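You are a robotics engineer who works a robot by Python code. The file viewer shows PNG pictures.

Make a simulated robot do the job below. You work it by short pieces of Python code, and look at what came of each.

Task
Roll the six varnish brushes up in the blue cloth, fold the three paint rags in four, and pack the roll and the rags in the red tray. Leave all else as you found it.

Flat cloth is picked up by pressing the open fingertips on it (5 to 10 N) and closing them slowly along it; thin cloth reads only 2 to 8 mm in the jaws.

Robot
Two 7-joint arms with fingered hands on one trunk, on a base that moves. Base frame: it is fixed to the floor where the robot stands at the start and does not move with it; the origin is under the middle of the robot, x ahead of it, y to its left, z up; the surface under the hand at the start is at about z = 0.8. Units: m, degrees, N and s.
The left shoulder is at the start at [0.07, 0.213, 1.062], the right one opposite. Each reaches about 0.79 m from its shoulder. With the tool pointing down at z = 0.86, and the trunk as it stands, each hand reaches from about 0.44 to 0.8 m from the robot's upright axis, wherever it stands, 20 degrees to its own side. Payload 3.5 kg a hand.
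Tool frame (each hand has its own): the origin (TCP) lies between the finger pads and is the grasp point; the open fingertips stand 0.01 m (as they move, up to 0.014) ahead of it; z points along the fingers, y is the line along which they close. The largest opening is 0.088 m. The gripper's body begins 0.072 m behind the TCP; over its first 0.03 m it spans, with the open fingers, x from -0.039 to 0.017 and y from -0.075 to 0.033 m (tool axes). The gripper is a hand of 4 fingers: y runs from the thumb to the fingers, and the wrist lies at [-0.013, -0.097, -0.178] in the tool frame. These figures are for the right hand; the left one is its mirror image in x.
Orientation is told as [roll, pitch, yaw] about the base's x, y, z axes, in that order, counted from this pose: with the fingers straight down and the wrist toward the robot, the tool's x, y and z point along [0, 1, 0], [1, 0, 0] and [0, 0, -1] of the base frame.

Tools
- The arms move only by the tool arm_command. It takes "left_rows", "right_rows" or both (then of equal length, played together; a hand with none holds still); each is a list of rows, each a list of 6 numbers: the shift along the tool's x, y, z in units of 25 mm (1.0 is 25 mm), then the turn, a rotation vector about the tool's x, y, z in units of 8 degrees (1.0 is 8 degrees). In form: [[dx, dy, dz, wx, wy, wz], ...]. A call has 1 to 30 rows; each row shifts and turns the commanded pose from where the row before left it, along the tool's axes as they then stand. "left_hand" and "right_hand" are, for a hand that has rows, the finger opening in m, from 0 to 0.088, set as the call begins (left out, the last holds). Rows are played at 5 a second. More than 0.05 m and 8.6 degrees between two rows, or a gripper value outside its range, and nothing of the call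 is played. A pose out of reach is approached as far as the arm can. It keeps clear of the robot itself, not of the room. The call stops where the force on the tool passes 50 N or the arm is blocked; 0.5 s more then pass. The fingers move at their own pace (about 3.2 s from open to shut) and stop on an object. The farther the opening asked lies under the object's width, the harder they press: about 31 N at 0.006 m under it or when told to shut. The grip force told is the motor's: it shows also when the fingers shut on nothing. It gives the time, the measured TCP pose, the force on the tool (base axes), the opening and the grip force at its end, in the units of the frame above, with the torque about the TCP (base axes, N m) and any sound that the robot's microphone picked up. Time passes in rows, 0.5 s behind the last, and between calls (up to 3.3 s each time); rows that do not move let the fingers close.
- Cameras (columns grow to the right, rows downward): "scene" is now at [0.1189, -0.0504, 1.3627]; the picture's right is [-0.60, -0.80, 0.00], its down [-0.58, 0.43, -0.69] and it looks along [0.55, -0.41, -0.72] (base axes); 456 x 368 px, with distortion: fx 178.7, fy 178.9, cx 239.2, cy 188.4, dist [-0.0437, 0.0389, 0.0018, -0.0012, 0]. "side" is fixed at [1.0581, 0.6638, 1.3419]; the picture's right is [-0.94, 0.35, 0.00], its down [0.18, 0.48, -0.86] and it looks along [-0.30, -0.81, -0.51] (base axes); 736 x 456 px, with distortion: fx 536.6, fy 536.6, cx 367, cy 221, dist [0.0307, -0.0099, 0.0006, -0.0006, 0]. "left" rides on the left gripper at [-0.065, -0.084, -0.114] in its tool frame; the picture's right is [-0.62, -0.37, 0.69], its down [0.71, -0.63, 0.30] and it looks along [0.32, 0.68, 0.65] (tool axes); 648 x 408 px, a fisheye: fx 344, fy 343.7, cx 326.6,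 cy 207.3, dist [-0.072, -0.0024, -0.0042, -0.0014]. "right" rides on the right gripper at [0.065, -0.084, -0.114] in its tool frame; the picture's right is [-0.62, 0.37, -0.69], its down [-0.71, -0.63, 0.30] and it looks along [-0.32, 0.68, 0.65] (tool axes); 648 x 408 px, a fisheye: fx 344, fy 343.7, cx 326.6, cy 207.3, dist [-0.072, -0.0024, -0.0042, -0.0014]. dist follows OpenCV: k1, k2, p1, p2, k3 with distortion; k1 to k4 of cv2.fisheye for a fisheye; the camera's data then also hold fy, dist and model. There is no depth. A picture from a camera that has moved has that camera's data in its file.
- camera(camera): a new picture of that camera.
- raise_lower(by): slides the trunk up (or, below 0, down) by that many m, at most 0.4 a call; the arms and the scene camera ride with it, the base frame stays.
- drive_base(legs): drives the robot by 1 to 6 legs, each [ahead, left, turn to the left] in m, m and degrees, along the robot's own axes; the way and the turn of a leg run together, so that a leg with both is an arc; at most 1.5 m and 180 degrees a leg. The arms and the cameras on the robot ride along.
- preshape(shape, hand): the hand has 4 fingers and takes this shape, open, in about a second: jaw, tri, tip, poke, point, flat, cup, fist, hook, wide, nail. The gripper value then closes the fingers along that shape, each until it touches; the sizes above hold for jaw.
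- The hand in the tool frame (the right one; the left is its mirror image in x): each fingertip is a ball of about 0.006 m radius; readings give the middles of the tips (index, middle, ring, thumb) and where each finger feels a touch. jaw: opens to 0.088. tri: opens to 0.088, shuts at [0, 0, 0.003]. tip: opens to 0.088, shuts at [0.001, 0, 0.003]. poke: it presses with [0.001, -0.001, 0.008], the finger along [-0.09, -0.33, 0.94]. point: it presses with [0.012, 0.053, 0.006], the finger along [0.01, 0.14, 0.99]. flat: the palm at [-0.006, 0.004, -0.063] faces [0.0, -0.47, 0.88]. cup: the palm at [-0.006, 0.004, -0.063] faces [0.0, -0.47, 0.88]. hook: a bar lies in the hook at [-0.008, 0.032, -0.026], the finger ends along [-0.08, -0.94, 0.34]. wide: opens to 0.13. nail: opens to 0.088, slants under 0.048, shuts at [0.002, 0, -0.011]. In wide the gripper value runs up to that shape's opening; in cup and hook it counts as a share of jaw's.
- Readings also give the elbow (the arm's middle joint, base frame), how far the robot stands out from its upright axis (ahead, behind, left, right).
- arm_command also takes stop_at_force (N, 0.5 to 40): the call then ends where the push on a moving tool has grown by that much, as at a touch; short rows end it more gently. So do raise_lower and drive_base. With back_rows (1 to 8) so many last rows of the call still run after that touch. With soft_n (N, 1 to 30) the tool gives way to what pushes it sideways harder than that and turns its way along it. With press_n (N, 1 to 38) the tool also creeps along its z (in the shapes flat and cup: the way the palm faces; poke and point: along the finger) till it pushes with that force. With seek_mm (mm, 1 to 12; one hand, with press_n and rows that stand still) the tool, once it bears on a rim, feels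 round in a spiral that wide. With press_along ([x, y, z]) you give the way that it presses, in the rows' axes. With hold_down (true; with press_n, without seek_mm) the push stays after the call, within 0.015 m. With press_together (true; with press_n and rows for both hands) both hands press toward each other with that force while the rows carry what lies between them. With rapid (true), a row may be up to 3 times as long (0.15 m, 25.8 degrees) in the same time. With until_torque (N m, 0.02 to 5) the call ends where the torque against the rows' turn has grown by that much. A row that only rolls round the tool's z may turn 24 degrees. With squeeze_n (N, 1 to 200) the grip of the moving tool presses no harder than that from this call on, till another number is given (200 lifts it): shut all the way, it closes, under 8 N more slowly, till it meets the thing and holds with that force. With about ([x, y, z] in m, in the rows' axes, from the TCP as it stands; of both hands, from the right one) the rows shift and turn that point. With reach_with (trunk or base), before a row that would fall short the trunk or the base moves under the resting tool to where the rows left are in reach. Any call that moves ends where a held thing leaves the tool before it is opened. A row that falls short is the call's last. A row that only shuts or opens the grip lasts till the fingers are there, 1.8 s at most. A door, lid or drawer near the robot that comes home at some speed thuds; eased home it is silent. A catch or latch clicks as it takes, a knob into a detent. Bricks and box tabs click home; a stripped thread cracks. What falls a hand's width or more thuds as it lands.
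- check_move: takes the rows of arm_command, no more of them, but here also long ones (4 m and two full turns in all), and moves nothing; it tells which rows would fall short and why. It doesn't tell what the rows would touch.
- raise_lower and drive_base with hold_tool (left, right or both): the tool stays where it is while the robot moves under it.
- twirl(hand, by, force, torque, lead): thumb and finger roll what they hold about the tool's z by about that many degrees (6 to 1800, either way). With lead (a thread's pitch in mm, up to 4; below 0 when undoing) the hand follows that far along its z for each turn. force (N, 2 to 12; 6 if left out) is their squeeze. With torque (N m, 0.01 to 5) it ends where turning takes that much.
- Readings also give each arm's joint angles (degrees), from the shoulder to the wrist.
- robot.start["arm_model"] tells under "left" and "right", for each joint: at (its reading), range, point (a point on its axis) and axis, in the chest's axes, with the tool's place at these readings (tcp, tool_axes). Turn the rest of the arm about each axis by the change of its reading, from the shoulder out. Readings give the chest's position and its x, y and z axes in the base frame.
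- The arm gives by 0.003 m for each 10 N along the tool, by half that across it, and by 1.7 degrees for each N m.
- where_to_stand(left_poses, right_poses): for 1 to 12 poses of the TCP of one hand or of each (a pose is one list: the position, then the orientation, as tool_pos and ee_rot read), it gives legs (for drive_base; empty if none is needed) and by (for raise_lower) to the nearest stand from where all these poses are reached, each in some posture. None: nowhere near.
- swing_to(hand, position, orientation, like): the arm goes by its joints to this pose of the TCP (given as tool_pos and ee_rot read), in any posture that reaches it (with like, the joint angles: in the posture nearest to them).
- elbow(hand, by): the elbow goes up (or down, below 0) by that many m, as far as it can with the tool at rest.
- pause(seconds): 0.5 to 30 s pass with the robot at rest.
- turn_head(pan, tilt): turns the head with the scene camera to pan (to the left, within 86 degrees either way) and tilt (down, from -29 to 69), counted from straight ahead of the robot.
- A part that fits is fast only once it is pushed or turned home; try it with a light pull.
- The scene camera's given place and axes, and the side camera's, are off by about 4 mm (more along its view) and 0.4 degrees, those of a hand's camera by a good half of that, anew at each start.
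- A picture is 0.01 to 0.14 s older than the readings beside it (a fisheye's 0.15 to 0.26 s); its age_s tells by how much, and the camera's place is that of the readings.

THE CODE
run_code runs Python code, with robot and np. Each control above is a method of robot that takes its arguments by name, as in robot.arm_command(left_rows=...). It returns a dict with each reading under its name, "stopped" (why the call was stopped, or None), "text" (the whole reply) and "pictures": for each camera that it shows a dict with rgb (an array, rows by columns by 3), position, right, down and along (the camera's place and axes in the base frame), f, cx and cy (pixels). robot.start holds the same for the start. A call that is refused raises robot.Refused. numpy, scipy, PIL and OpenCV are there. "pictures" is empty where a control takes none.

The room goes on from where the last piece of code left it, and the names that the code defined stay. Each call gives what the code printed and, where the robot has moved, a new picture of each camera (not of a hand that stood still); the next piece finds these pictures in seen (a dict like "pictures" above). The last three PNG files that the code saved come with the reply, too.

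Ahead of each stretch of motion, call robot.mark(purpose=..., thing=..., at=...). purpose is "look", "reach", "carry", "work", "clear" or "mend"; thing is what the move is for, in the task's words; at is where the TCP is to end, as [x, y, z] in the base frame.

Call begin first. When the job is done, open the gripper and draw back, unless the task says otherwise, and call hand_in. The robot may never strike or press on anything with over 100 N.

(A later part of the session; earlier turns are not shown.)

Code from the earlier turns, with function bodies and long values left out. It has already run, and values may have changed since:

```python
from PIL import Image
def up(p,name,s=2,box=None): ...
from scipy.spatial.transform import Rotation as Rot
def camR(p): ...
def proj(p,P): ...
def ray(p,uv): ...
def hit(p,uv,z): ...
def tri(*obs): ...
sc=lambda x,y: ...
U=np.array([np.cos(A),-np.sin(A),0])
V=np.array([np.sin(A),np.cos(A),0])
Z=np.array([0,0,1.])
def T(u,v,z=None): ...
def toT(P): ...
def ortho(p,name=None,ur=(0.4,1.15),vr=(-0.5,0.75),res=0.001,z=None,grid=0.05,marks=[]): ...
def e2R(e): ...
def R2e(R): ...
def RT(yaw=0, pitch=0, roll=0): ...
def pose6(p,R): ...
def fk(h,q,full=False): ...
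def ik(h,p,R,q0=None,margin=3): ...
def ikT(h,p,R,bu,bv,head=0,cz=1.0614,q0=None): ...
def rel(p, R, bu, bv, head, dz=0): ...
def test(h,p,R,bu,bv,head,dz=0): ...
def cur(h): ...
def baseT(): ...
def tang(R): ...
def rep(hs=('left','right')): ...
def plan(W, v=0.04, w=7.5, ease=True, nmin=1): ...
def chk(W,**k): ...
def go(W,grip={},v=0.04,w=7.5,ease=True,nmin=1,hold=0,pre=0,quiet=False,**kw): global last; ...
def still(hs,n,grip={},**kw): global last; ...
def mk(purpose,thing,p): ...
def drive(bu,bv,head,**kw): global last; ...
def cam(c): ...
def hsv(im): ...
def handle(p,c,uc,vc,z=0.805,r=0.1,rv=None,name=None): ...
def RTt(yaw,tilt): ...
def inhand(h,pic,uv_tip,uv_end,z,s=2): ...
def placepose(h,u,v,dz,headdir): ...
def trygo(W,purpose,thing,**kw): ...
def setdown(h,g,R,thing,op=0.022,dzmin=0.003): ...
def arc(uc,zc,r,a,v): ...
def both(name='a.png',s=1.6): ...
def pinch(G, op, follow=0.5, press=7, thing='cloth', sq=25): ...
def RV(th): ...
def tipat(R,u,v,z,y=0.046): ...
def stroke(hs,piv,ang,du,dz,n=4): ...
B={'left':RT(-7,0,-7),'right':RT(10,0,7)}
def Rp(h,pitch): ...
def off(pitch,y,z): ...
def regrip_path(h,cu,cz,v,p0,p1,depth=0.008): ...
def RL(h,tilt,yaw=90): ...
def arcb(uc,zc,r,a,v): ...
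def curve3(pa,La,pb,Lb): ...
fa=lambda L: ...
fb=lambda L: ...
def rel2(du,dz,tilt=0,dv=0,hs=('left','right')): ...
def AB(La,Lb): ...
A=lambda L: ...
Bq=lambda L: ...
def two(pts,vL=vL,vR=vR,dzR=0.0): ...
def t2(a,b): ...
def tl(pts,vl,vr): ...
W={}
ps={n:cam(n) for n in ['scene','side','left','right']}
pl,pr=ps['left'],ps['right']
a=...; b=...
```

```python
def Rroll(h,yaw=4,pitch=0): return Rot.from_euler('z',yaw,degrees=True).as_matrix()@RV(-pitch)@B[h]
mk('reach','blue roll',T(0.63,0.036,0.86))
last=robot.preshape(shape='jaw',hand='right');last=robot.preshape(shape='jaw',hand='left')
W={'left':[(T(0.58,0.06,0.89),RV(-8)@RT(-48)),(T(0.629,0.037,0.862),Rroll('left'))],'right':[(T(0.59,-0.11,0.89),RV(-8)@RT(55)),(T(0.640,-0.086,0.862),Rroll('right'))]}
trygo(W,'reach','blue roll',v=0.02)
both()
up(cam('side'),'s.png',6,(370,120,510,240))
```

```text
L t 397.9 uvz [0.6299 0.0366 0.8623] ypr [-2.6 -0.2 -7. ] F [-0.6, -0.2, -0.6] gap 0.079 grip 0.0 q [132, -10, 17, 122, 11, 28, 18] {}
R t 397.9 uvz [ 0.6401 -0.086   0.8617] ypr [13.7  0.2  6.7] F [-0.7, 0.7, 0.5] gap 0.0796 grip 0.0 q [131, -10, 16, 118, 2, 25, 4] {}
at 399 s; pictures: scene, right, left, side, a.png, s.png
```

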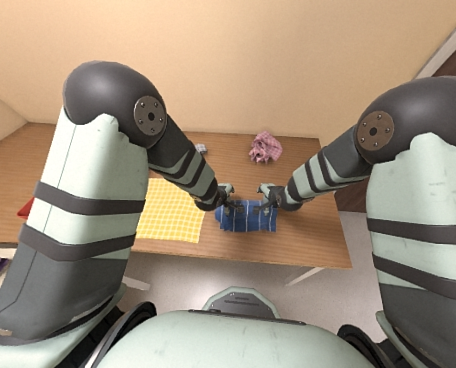

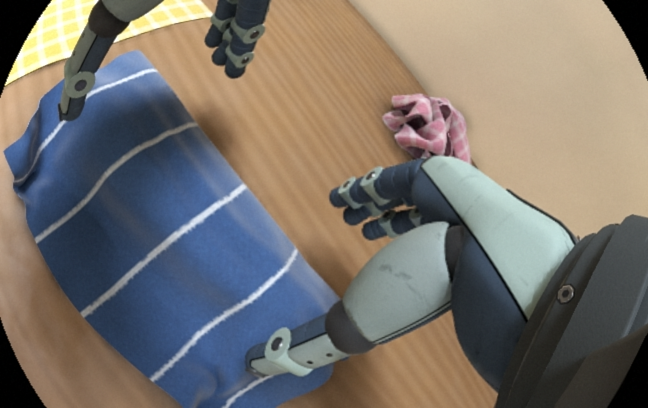

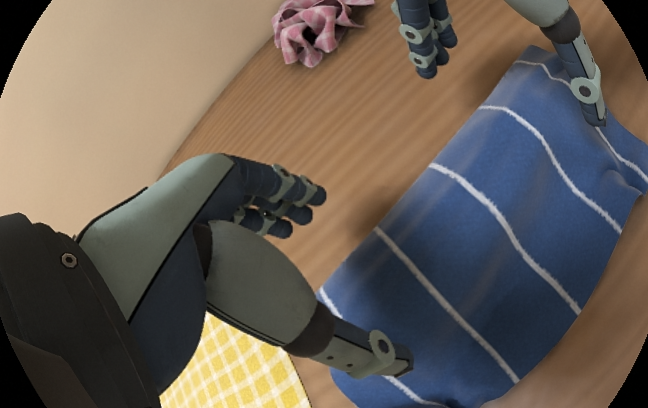

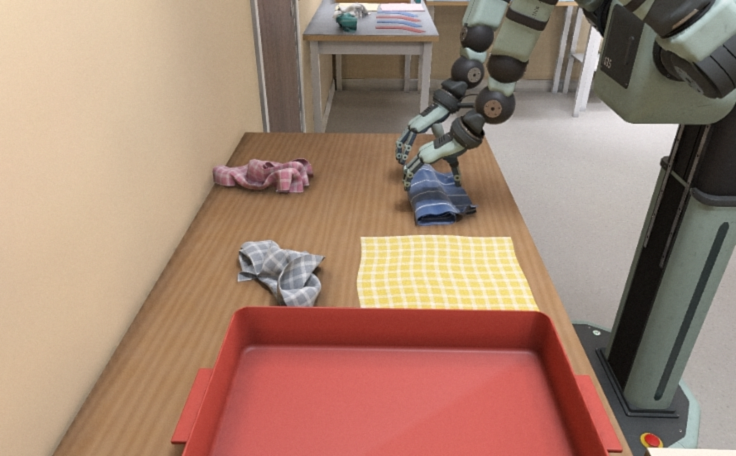

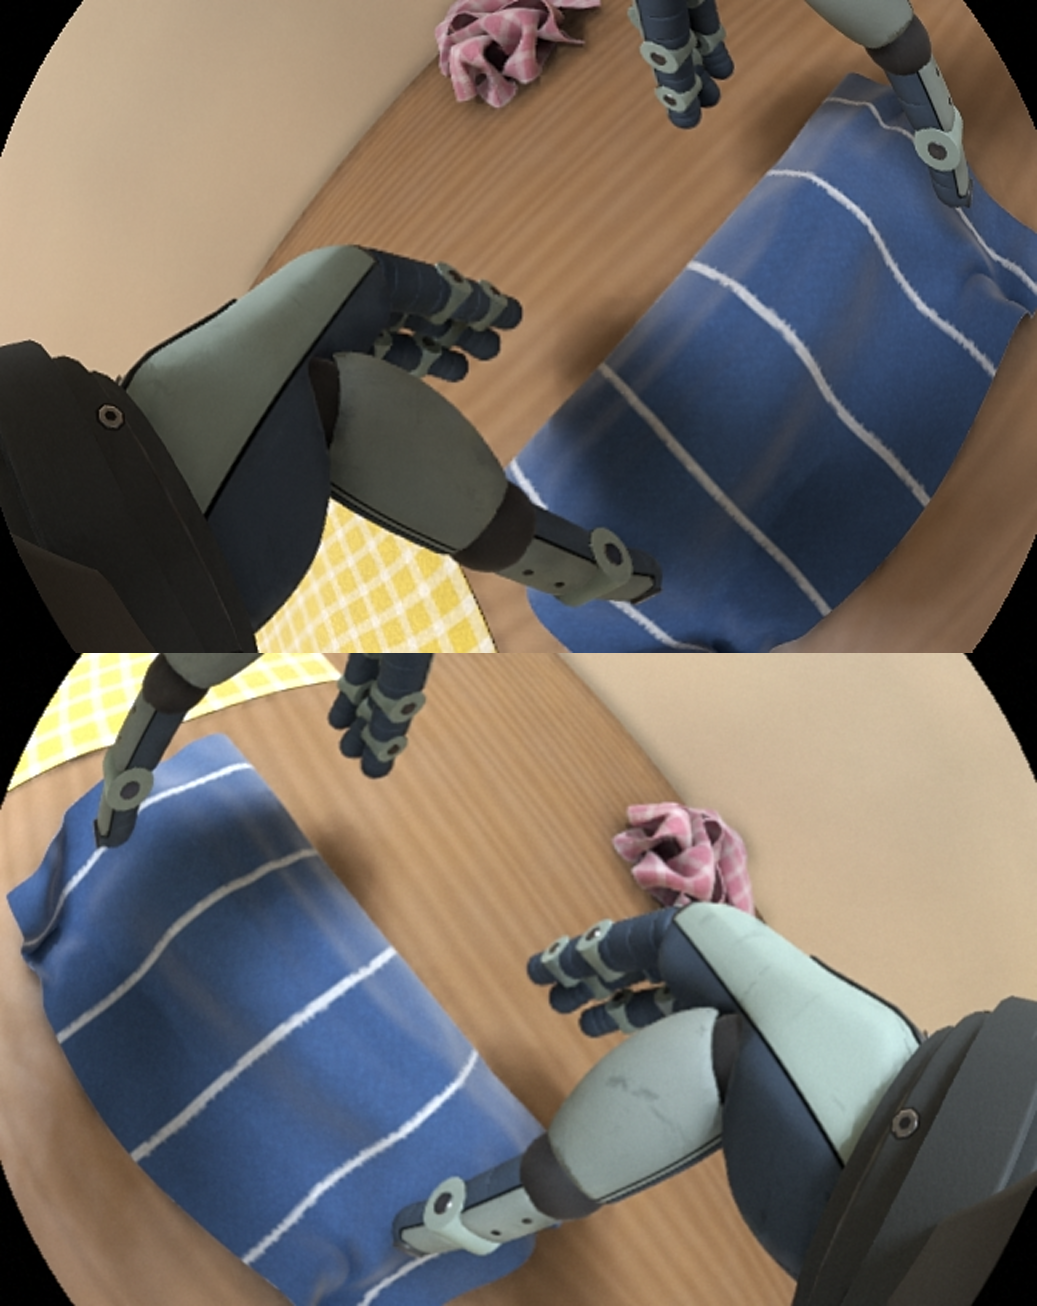

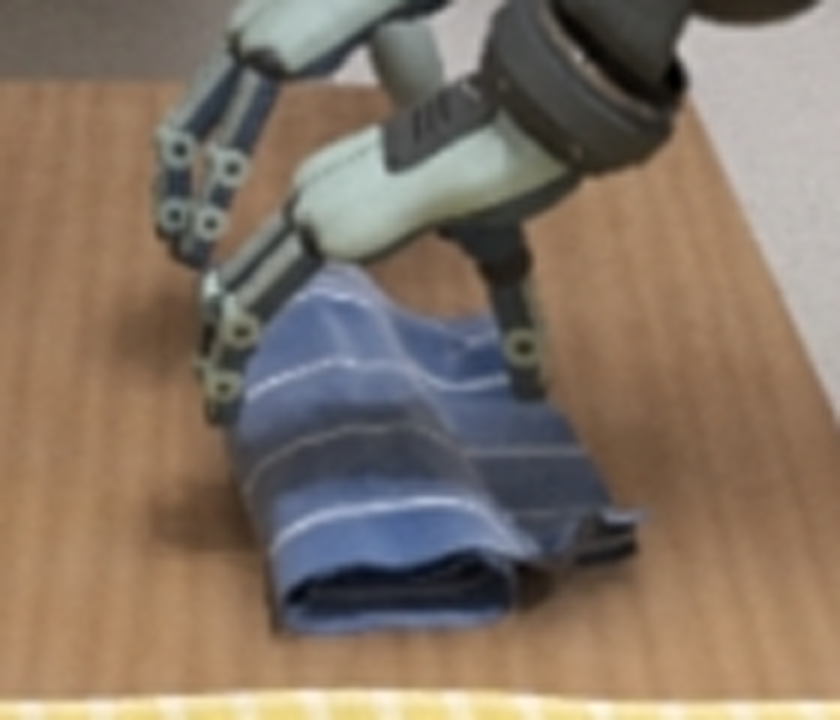

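```python
pl,pr=cam('left'),cam('right')
for La,Lb in [([(602,367),(650,420),(700,475),(745,525),(790,570),(828,612)],[(318,853),(270,862),(215,895),(175,935),(140,975),(100,1010),(60,1040)]),
 ([(690,265),(735,287),(775,322),(805,355),(828,395),(865,437),(900,472),(928,503)],[(393,952),(350,978),(300,1020),(250,1065),(200,1108),(135,1160)]),
 ([(768,173),(815,178),(855,210),(880,240),(900,280),(940,320),(993,375)],[(475,1052),(455,1095),(410,1130),(350,1170),(305,1205),(245,1262)])]:
    a,b=AB(La,Lb);print(curve3(pl,a,pr,b))
```

```text
[[0.6776 0.0258 0.8013 0.0003]
 [0.6365 0.0212 0.8145 0.0001]
 [0.6143 0.0218 0.7981 0.0004]
 [0.5948 0.0246 0.7677 0.    ]
 [0.5664 0.021  0.7669 0.0002]
 [0.5438 0.0174 0.7759 0.0027]]
[[ 0.6841 -0.0305  0.7991  0.0002]
 [ 0.6485 -0.0334  0.8181  0.0001]
 [ 0.6305 -0.0348  0.8113  0.0001]
 [ 0.6184 -0.0353  0.7995  0.0004]
 [ 0.6083 -0.0343  0.7728  0.0006]
 [ 0.5859 -0.0349  0.7631  0.0007]
 [ 0.5641 -0.0358  0.767   0.0002]
 [ 0.5476 -0.0362  0.7716  0.0027]]
[[ 0.6902 -0.0876  0.7961  0.0002]
 [ 0.658  -0.0902  0.8133  0.0003]
 [ 0.6341 -0.088   0.8133  0.0005]
 [ 0.6216 -0.0871  0.8062  0.0004]
 [ 0.6155 -0.0898  0.7797  0.0005]
 [ 0.5901 -0.0891  0.7774  0.0002]
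 [ 0.5588 -0.0906  0.7733  0.0023]]
at 401 s; pictures: none, as the robot has not moved
```

```python
gl,gr=T(0.6315,0.037,0.8145),T(0.642,-0.086,0.8145)
mk('reach','blue roll',gl)
go({'left':[(gl+Z*0.022,Rroll('left'))],'right':[(gr+Z*0.022,Rroll('right'))]},v=0.012,quiet=True,grip={'left':0.088,'right':0.088})
go({'left':[(gl,Rroll('left'))],'right':[(gr,Rroll('right'))]},v=0.005,stop_at_force=4,ease=False)
up(cam('side'),'s0.png',6,(370,120,510,240))
if not last.get('stopped'):
    mk('work','blue roll: grip',gl)
    still(['left','right'],6,grip={'left':0.0,'right':0.0},squeeze_n=7)
    for h in ('left','right'): print(last[h+'_fingertips'])
up(cam('side'),'s.png',6,(370,120,510,240))
both()
```

```text
L t 404.3 uvz [0.6319 0.0367 0.814 ] ypr [-2.8 -0.3 -7.4] F [-0.5, -0.6, -0.5] gap 0.079 grip 0.1 q [122, -11, 15, 118, 10, 33, 17] {}
R t 404.3 uvz [ 0.6428 -0.086   0.8145] ypr [13.9  0.2  7.1] F [-0.3, 1.1, 0.4] gap 0.0796 grip 0.0 q [121, -10, 14, 113, 0, 29, 2] {}
L t 409.3 uvz [0.6317 0.036  0.8151] ypr [-2.8 -0.4 -7.5] F [-0.8, -1.9, 0.9] gap 0.046 grip 6.8 q [122, -11, 15, 118, 10, 33, 17] {'left_touch': [[-0.0058, 0.0115, 0.0035], [0.0074, 0.0082, 0.0044], None, [-0.0005, -0.0418, -0.005]]}
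R t 409.3 uvz [ 0.6423 -0.0857  0.8142] ypr [14.   0.2  7.1] F [-0.8, 2.2, 0.9] gap 0.0524 grip 7.3 q [121, -10, 14, 113, 0, 30, 2] {'right_touch': [[0.0056, 0.0252, 0.0033], None, None, [-0.0002, -0.0328, -0.0047]]}
[[-0.0044, 0.0182, 0.0046], [0.0104, 0.0131, 0.0037], [0.0233, 0.0095, 0.0007], [-0.0023, -0.05, 0.0017]]
[[0.0047, 0.0313, 0.0033], [-0.0101, 0.0293, 0.0027], [-0.0228, 0.0276, 0.0005], [0.0014, -0.0371, 0.0021]]
at 410 s; pictures: scene, right, left, side, s0.png, s.png, a.png
```

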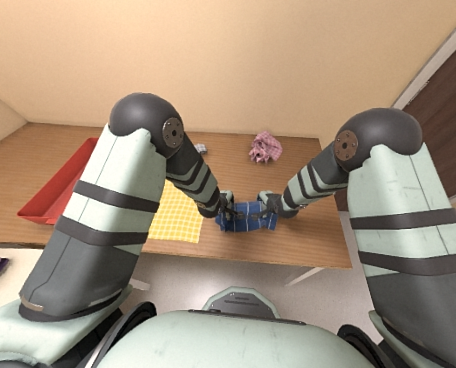

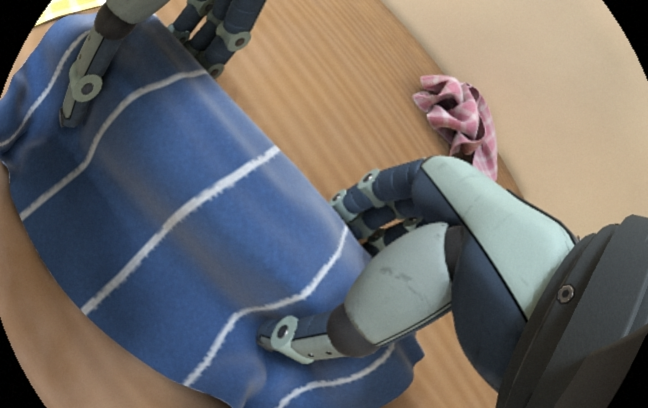

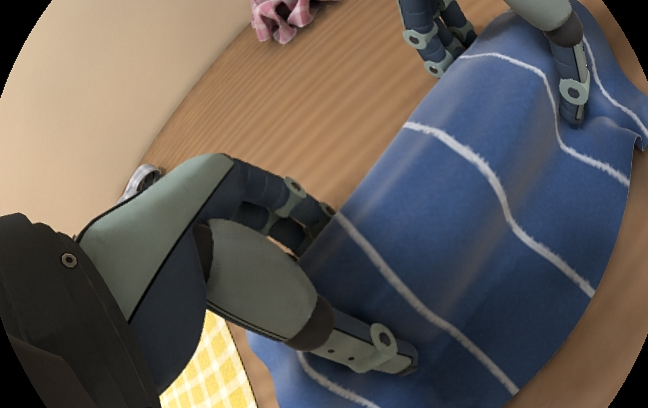

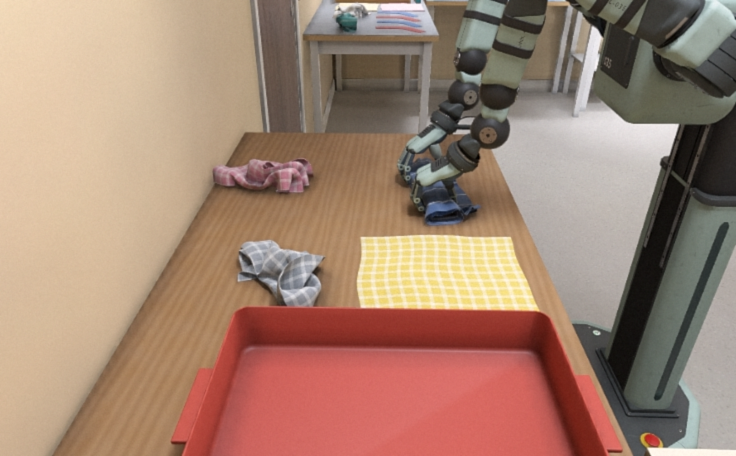

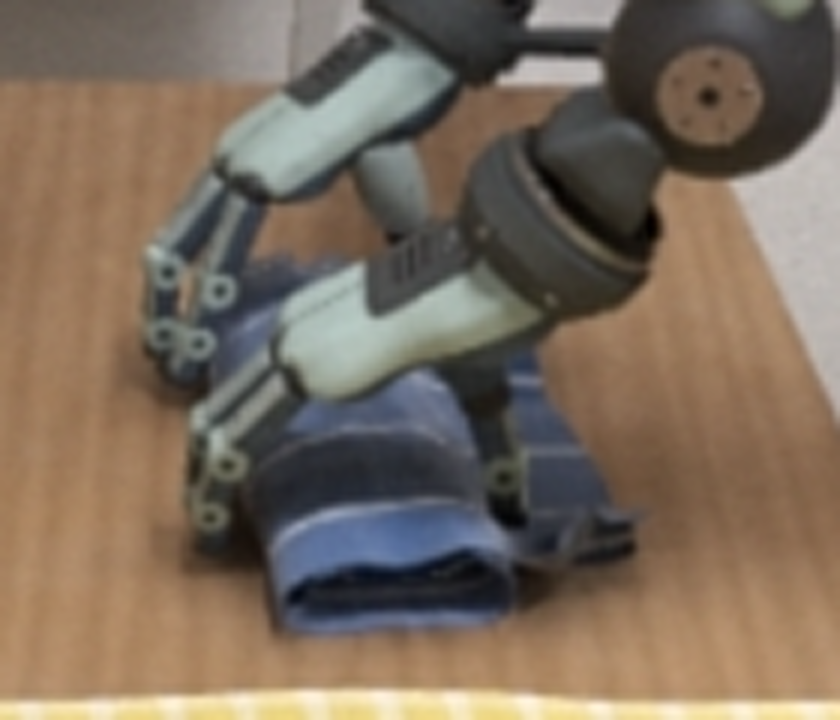

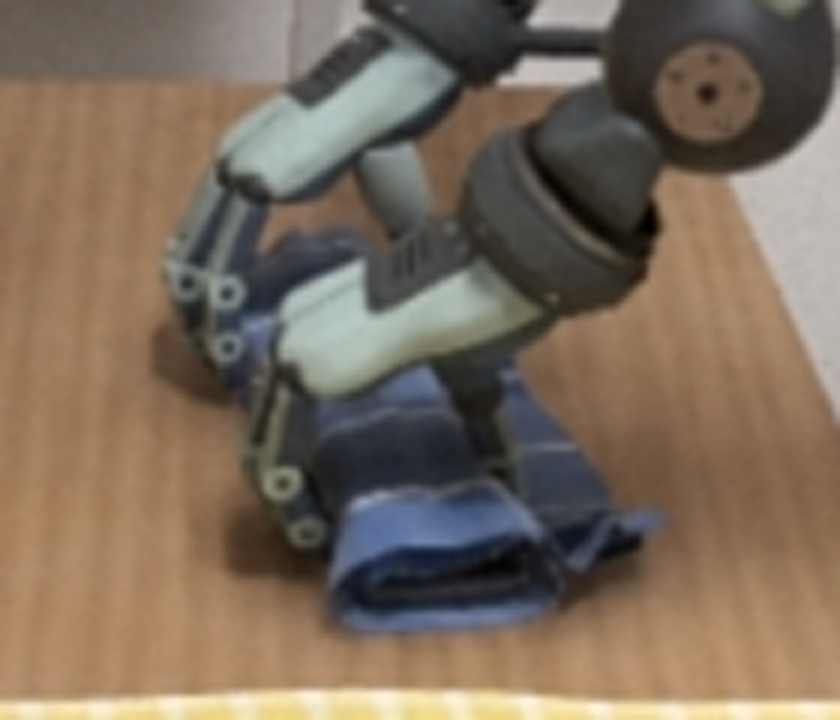

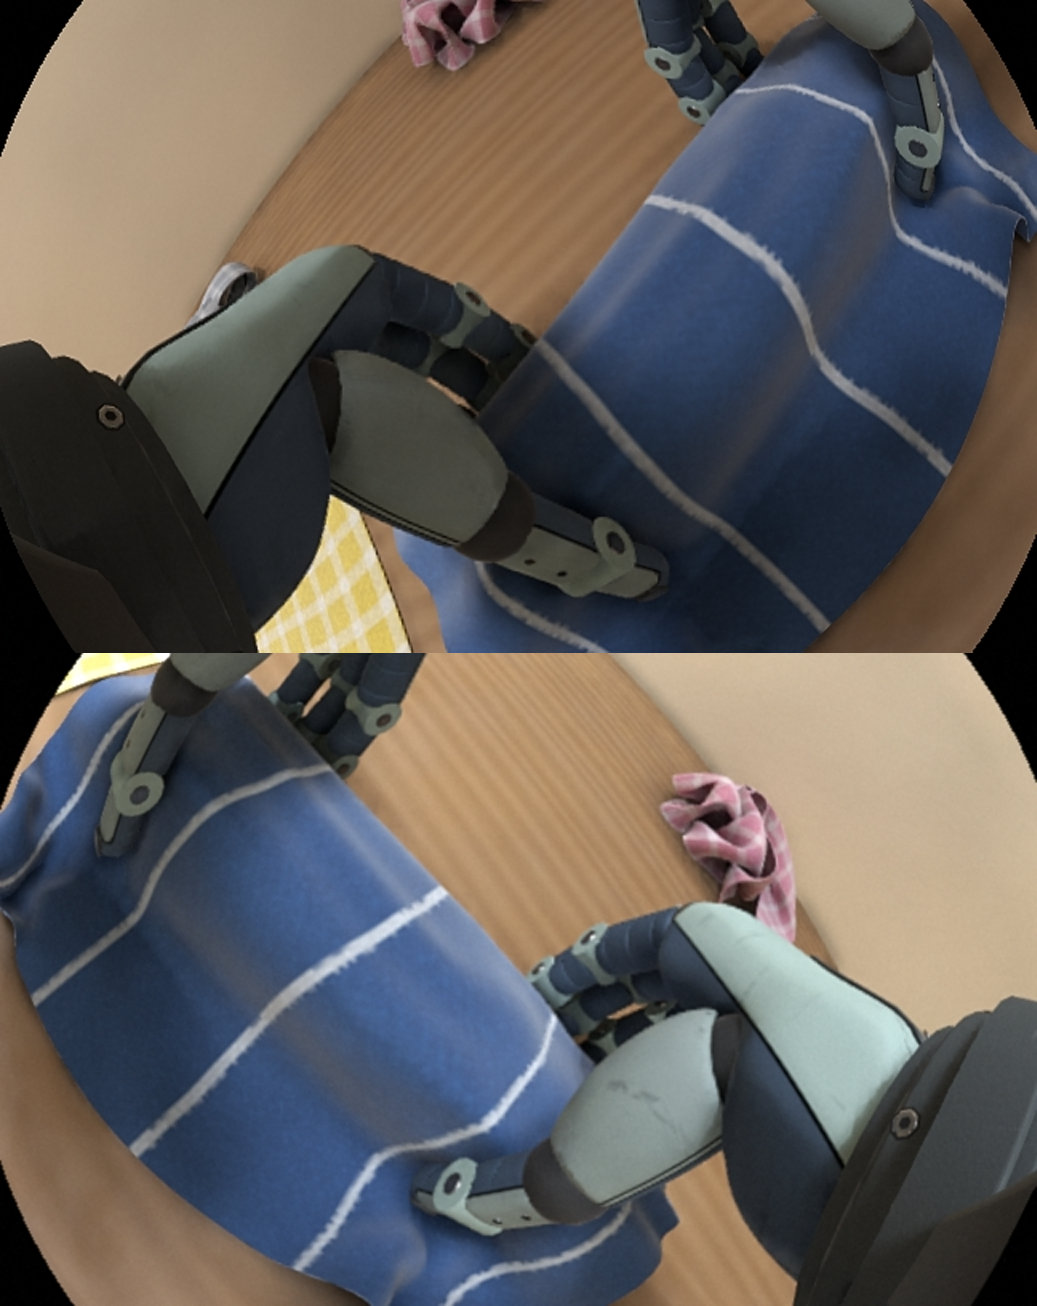

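```python
W=rel2(-0.004,0.02);W2=rel2(-0.008,0.062)
W={h:W[h]+W2[h] for h in W}
trygo(W,'work','blue roll: tuck the loose end under',v=[0.005,0.009])
for h in ('left','right'): print(last[h+'_fingertips'])
up(cam('side'),'s.png',6,(370,120,510,240))
both()
```

```text
L t 416.3 uvz [0.6241 0.0364 0.8765] ypr [-2.7 -0.4 -7.4] F [0.0, -0.1, -1.5] gap 0.0452 grip 7.3 q [135, -9, 18, 125, 11, 27, 18] {'left_touch': [[-0.0057, 0.0122, 0.0034], [0.0085, 0.0075, 0.0039], [0.021, 0.0044, 0.0008], [0.0006, -0.0425, -0.0037]]}
R t 416.3 uvz [ 0.6346 -0.0856  0.8761] ypr [13.9  0.1  7.2] F [-1.0, 0.1, -0.6] gap 0.0526 grip 6.9 q [134, -9, 17, 120, 1, 24, 4] {'right_touch': [[0.0052, 0.026, 0.003], [-0.0088, 0.0233, 0.0026], [-0.023, 0.0234, 0.0006], [-0.0006, -0.0332, -0.0037]]}
[[-0.0051, 0.0162, 0.0043], [0.009, 0.0119, 0.0036], [0.0229, 0.0091, 0.0009], [-0.0007, -0.0481, 0.0021]]
[[0.0047, 0.0313, 0.0033], [-0.0103, 0.0294, 0.0029], [-0.0235, 0.0286, 0.0006], [0.0014, -0.0371, 0.0021]]
at 417 s; pictures: scene, right, left, side, s.png, a.png
```

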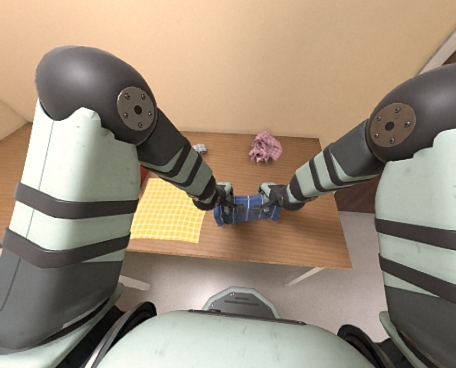

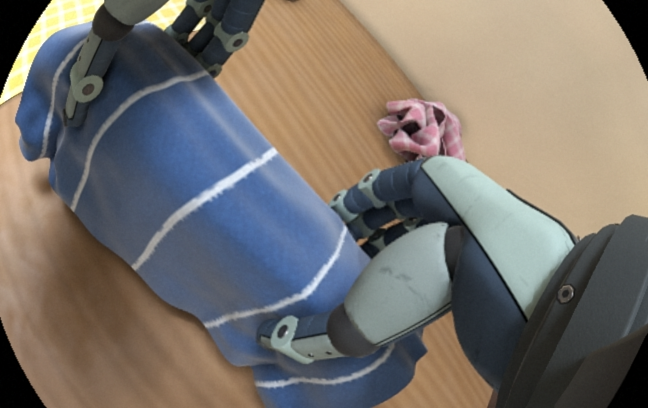

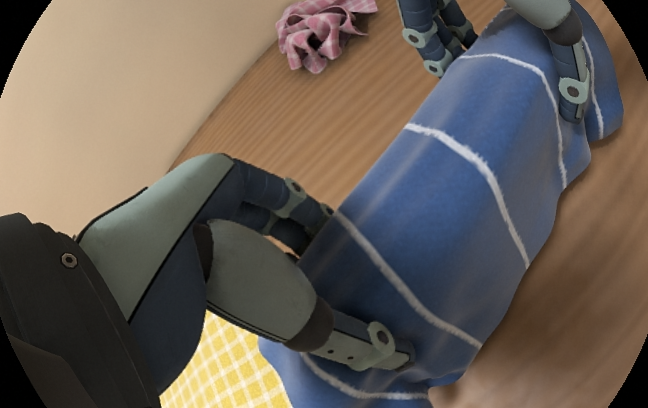

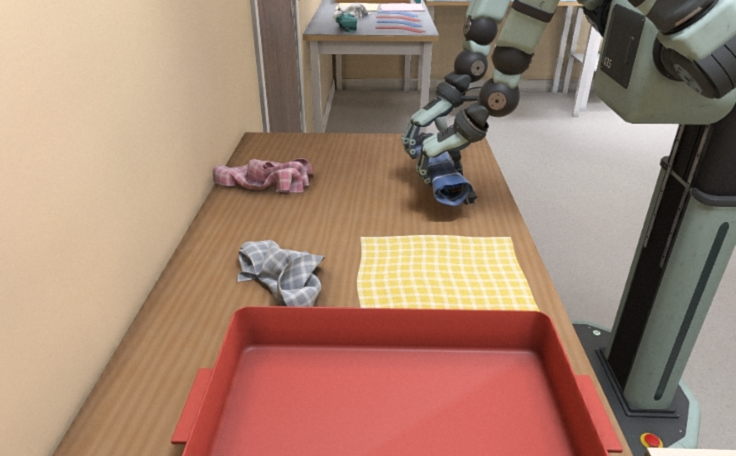

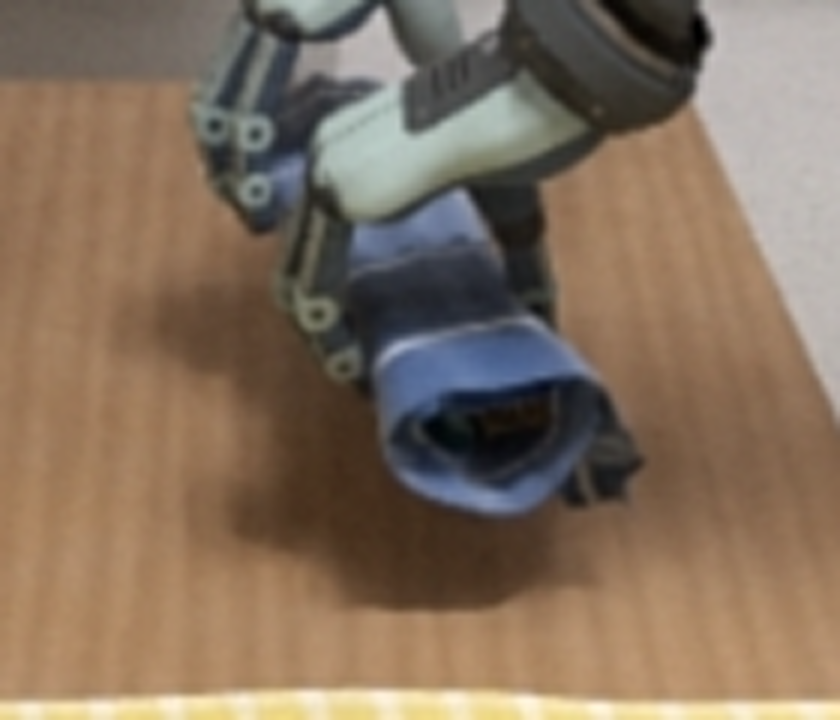

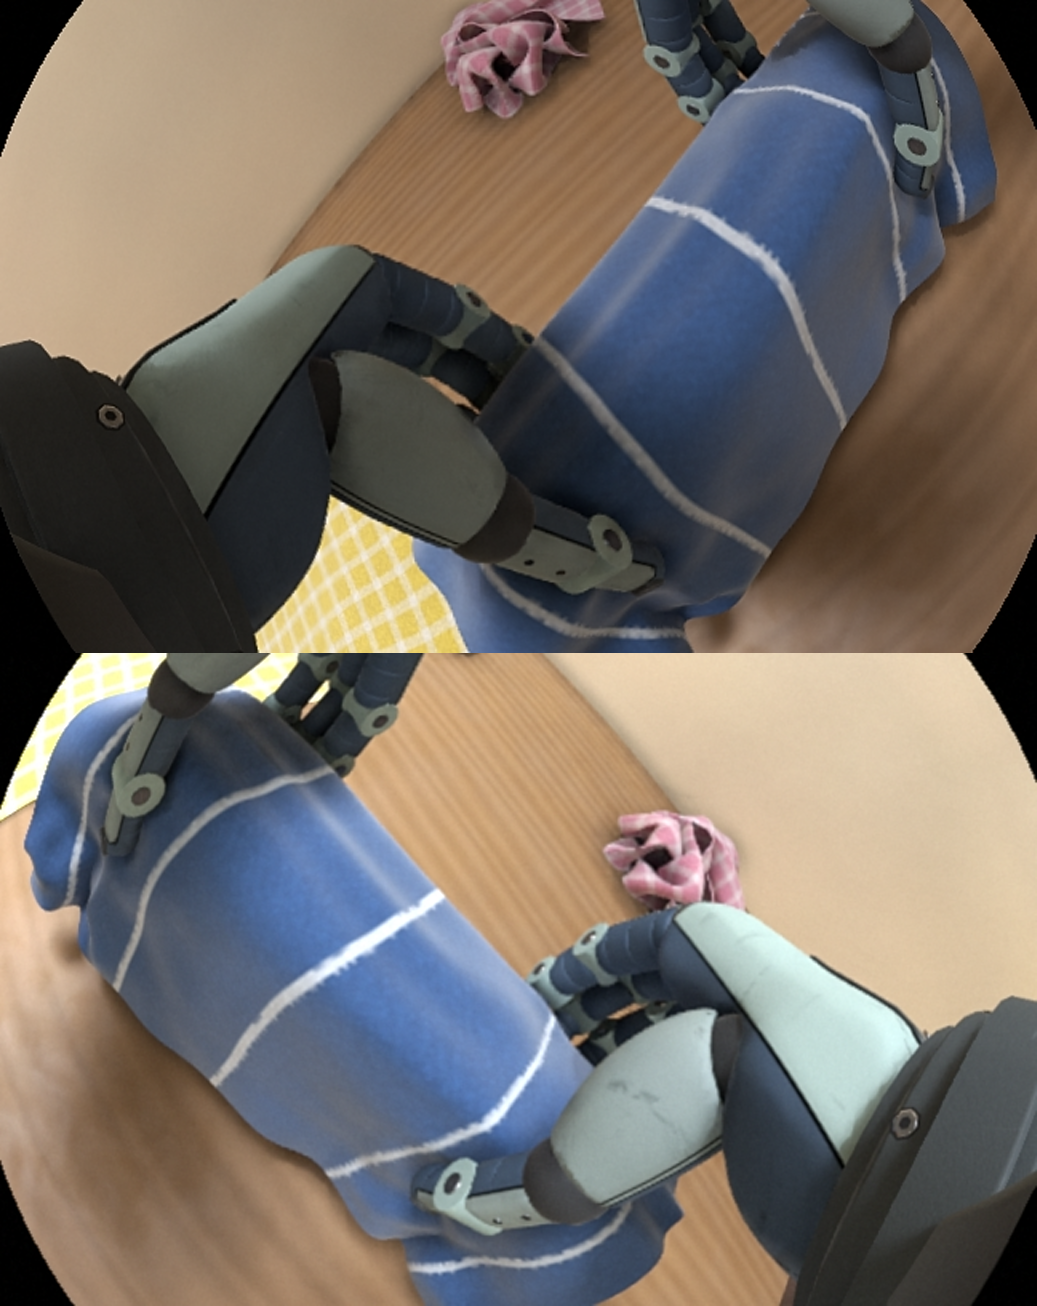

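```python
def rollpose(uc,vc,z,yaw,pitch=0,half=0.061):
    Q=Rot.from_euler('z',yaw,degrees=True).as_matrix()
    return {h:(T(uc,vc,z)+Q@(V*half*s),Rroll(h,yaw,pitch)) for h,s in (('left',1),('right',-1))}
seq=[rollpose(0.625,-0.045,0.868,3,3),rollpose(0.612,-0.055,0.850,2,6),rollpose(0.580,-0.055,0.832,1,6),rollpose(0.555,-0.055,0.822,1,3),rollpose(0.540,-0.055,0.8165,1,0)]
W={h:[s[h] for s in seq] for h in ('left','right')}
trygo(W,'work','blue roll: set it down on its loose end',v=[0.01,0.01,0.009,0.007,0.005])
up(cam('side'),'s.png',6,(390,120,530,240))
both()
```

```text
L t 425.0 uvz [0.5391 0.0058 0.8181] ypr [-6.3  0.4 -7. ] F [0.7, -0.7, 3.0] gap 0.0454 grip 6.9 q [119, -10, 33, 132, 38, 46, 34] {'left_touch': [[-0.0065, 0.0116, 0.0035], [0.0078, 0.0074, 0.0044], [0.0205, 0.004, 0.001], [-0.0011, -0.0429, -0.001]]}
R t 425.0 uvz [ 0.541  -0.117   0.8175] ypr [11.2  0.1  6.5] F [-0.7, -0.1, 1.9] gap 0.0528 grip 7.6 q [123, -8, 18, 135, 10, 49, 9] {'right_touch': [[0.0048, 0.0258, 0.0031], [-0.0098, 0.0253, 0.0029], [-0.0234, 0.0232, -0.0001], [-0.0004, -0.032, -0.0038]]}
at 426 s; pictures: scene, right, left, side, s.png, a.png
```

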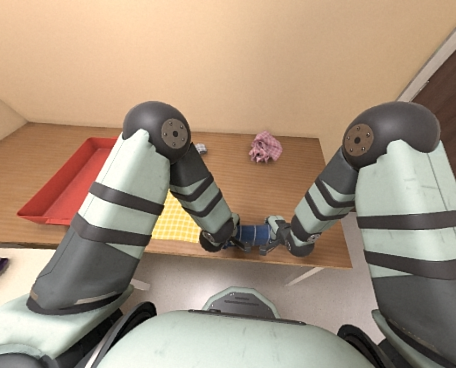

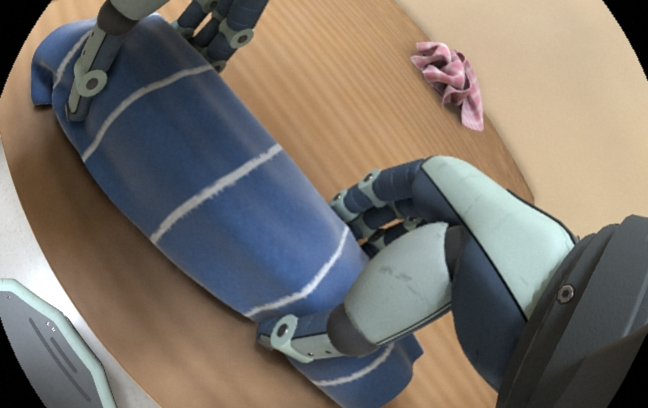

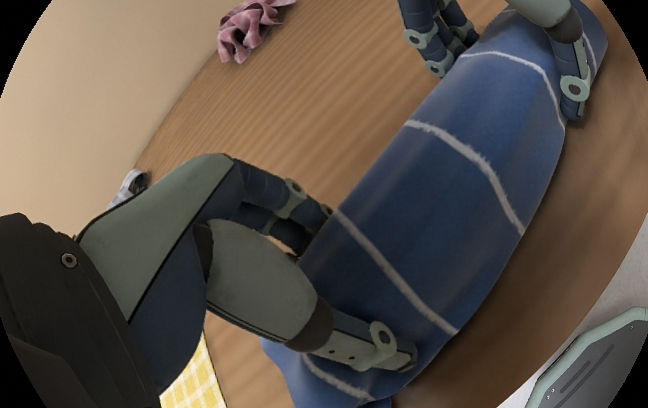

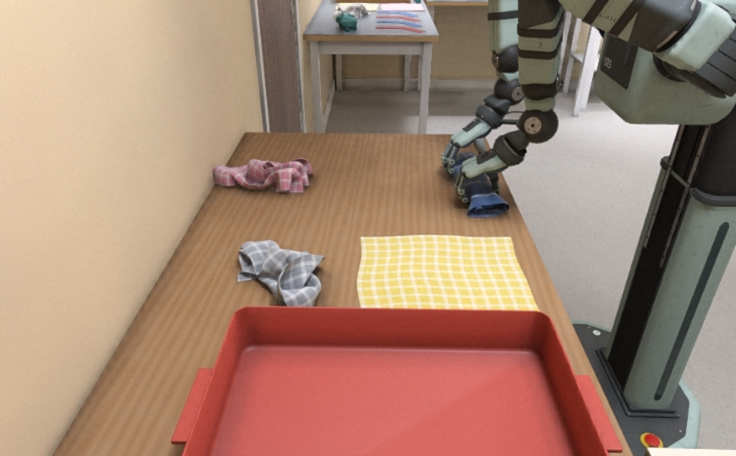

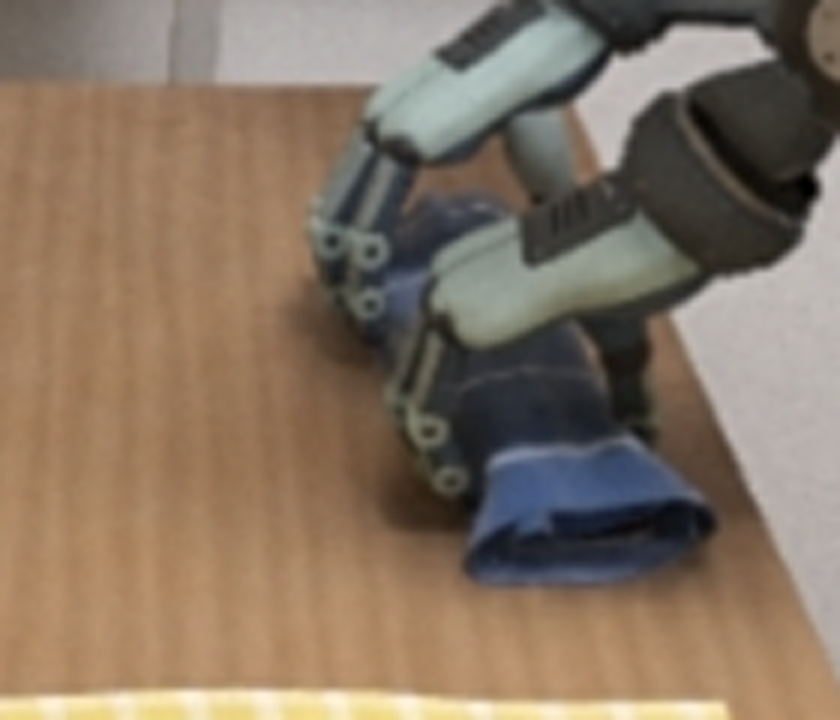

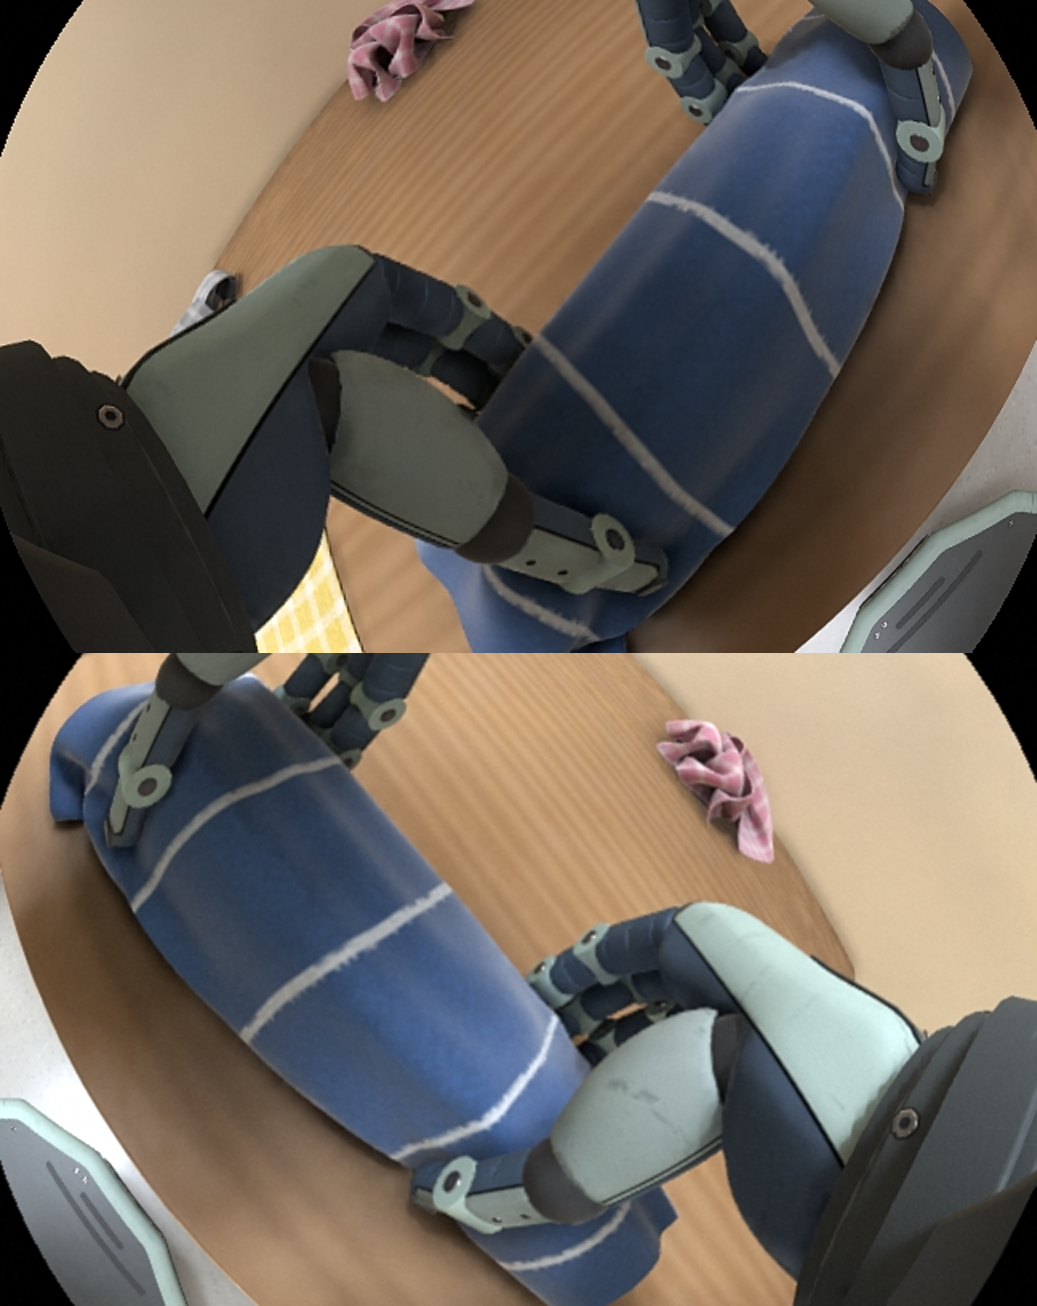

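```python
W={}
for h in ('left','right'):
    p,R=cur(h);W[h]=[(p+Z*0.002-U*0.003,R),(p+Z*0.03-U*0.002,R),(p+Z*0.07+U*0.03,R)]
trygo(W,'clear','blue roll',grip={'left':0.088,'right':0.088},v=[0.0008,0.012,0.02],ease=False,squeeze_n=14)
ps={n:cam(n) for n in ['scene','side','left','right']}
up(ps['side'],'s.png',6,(400,120,540,240))
a=ortho(ps['scene'],None,ur=(0.44,0.82),vr=(0.09,0.47),res=0.0006,z=0.80)
b=ortho(ps['side'],None,ur=(0.44,0.82),vr=(0.09,0.47),res=0.0006,z=0.80)
Image.fromarray(np.hstack([a,b])).save('o.png')
both()
```

```text
L t 432.8 uvz [0.5686 0.0068 0.886 ] ypr [-6.3  0.4 -7. ] F [-0.7, -0.7, -1.0] gap 0.083 grip 0.1 q [132, -1, 38, 134, 34, 33, 24] {}
R t 432.8 uvz [ 0.5713 -0.1173  0.8867] ypr [11.1 -0.   6.6] F [-0.5, 0.9, -0.2] gap 0.0822 grip 0.1 q [138, -3, 20, 136, 9, 34, 6] {}
at 433 s; pictures: scene, right, left, side, s.png, o.png, a.png
```

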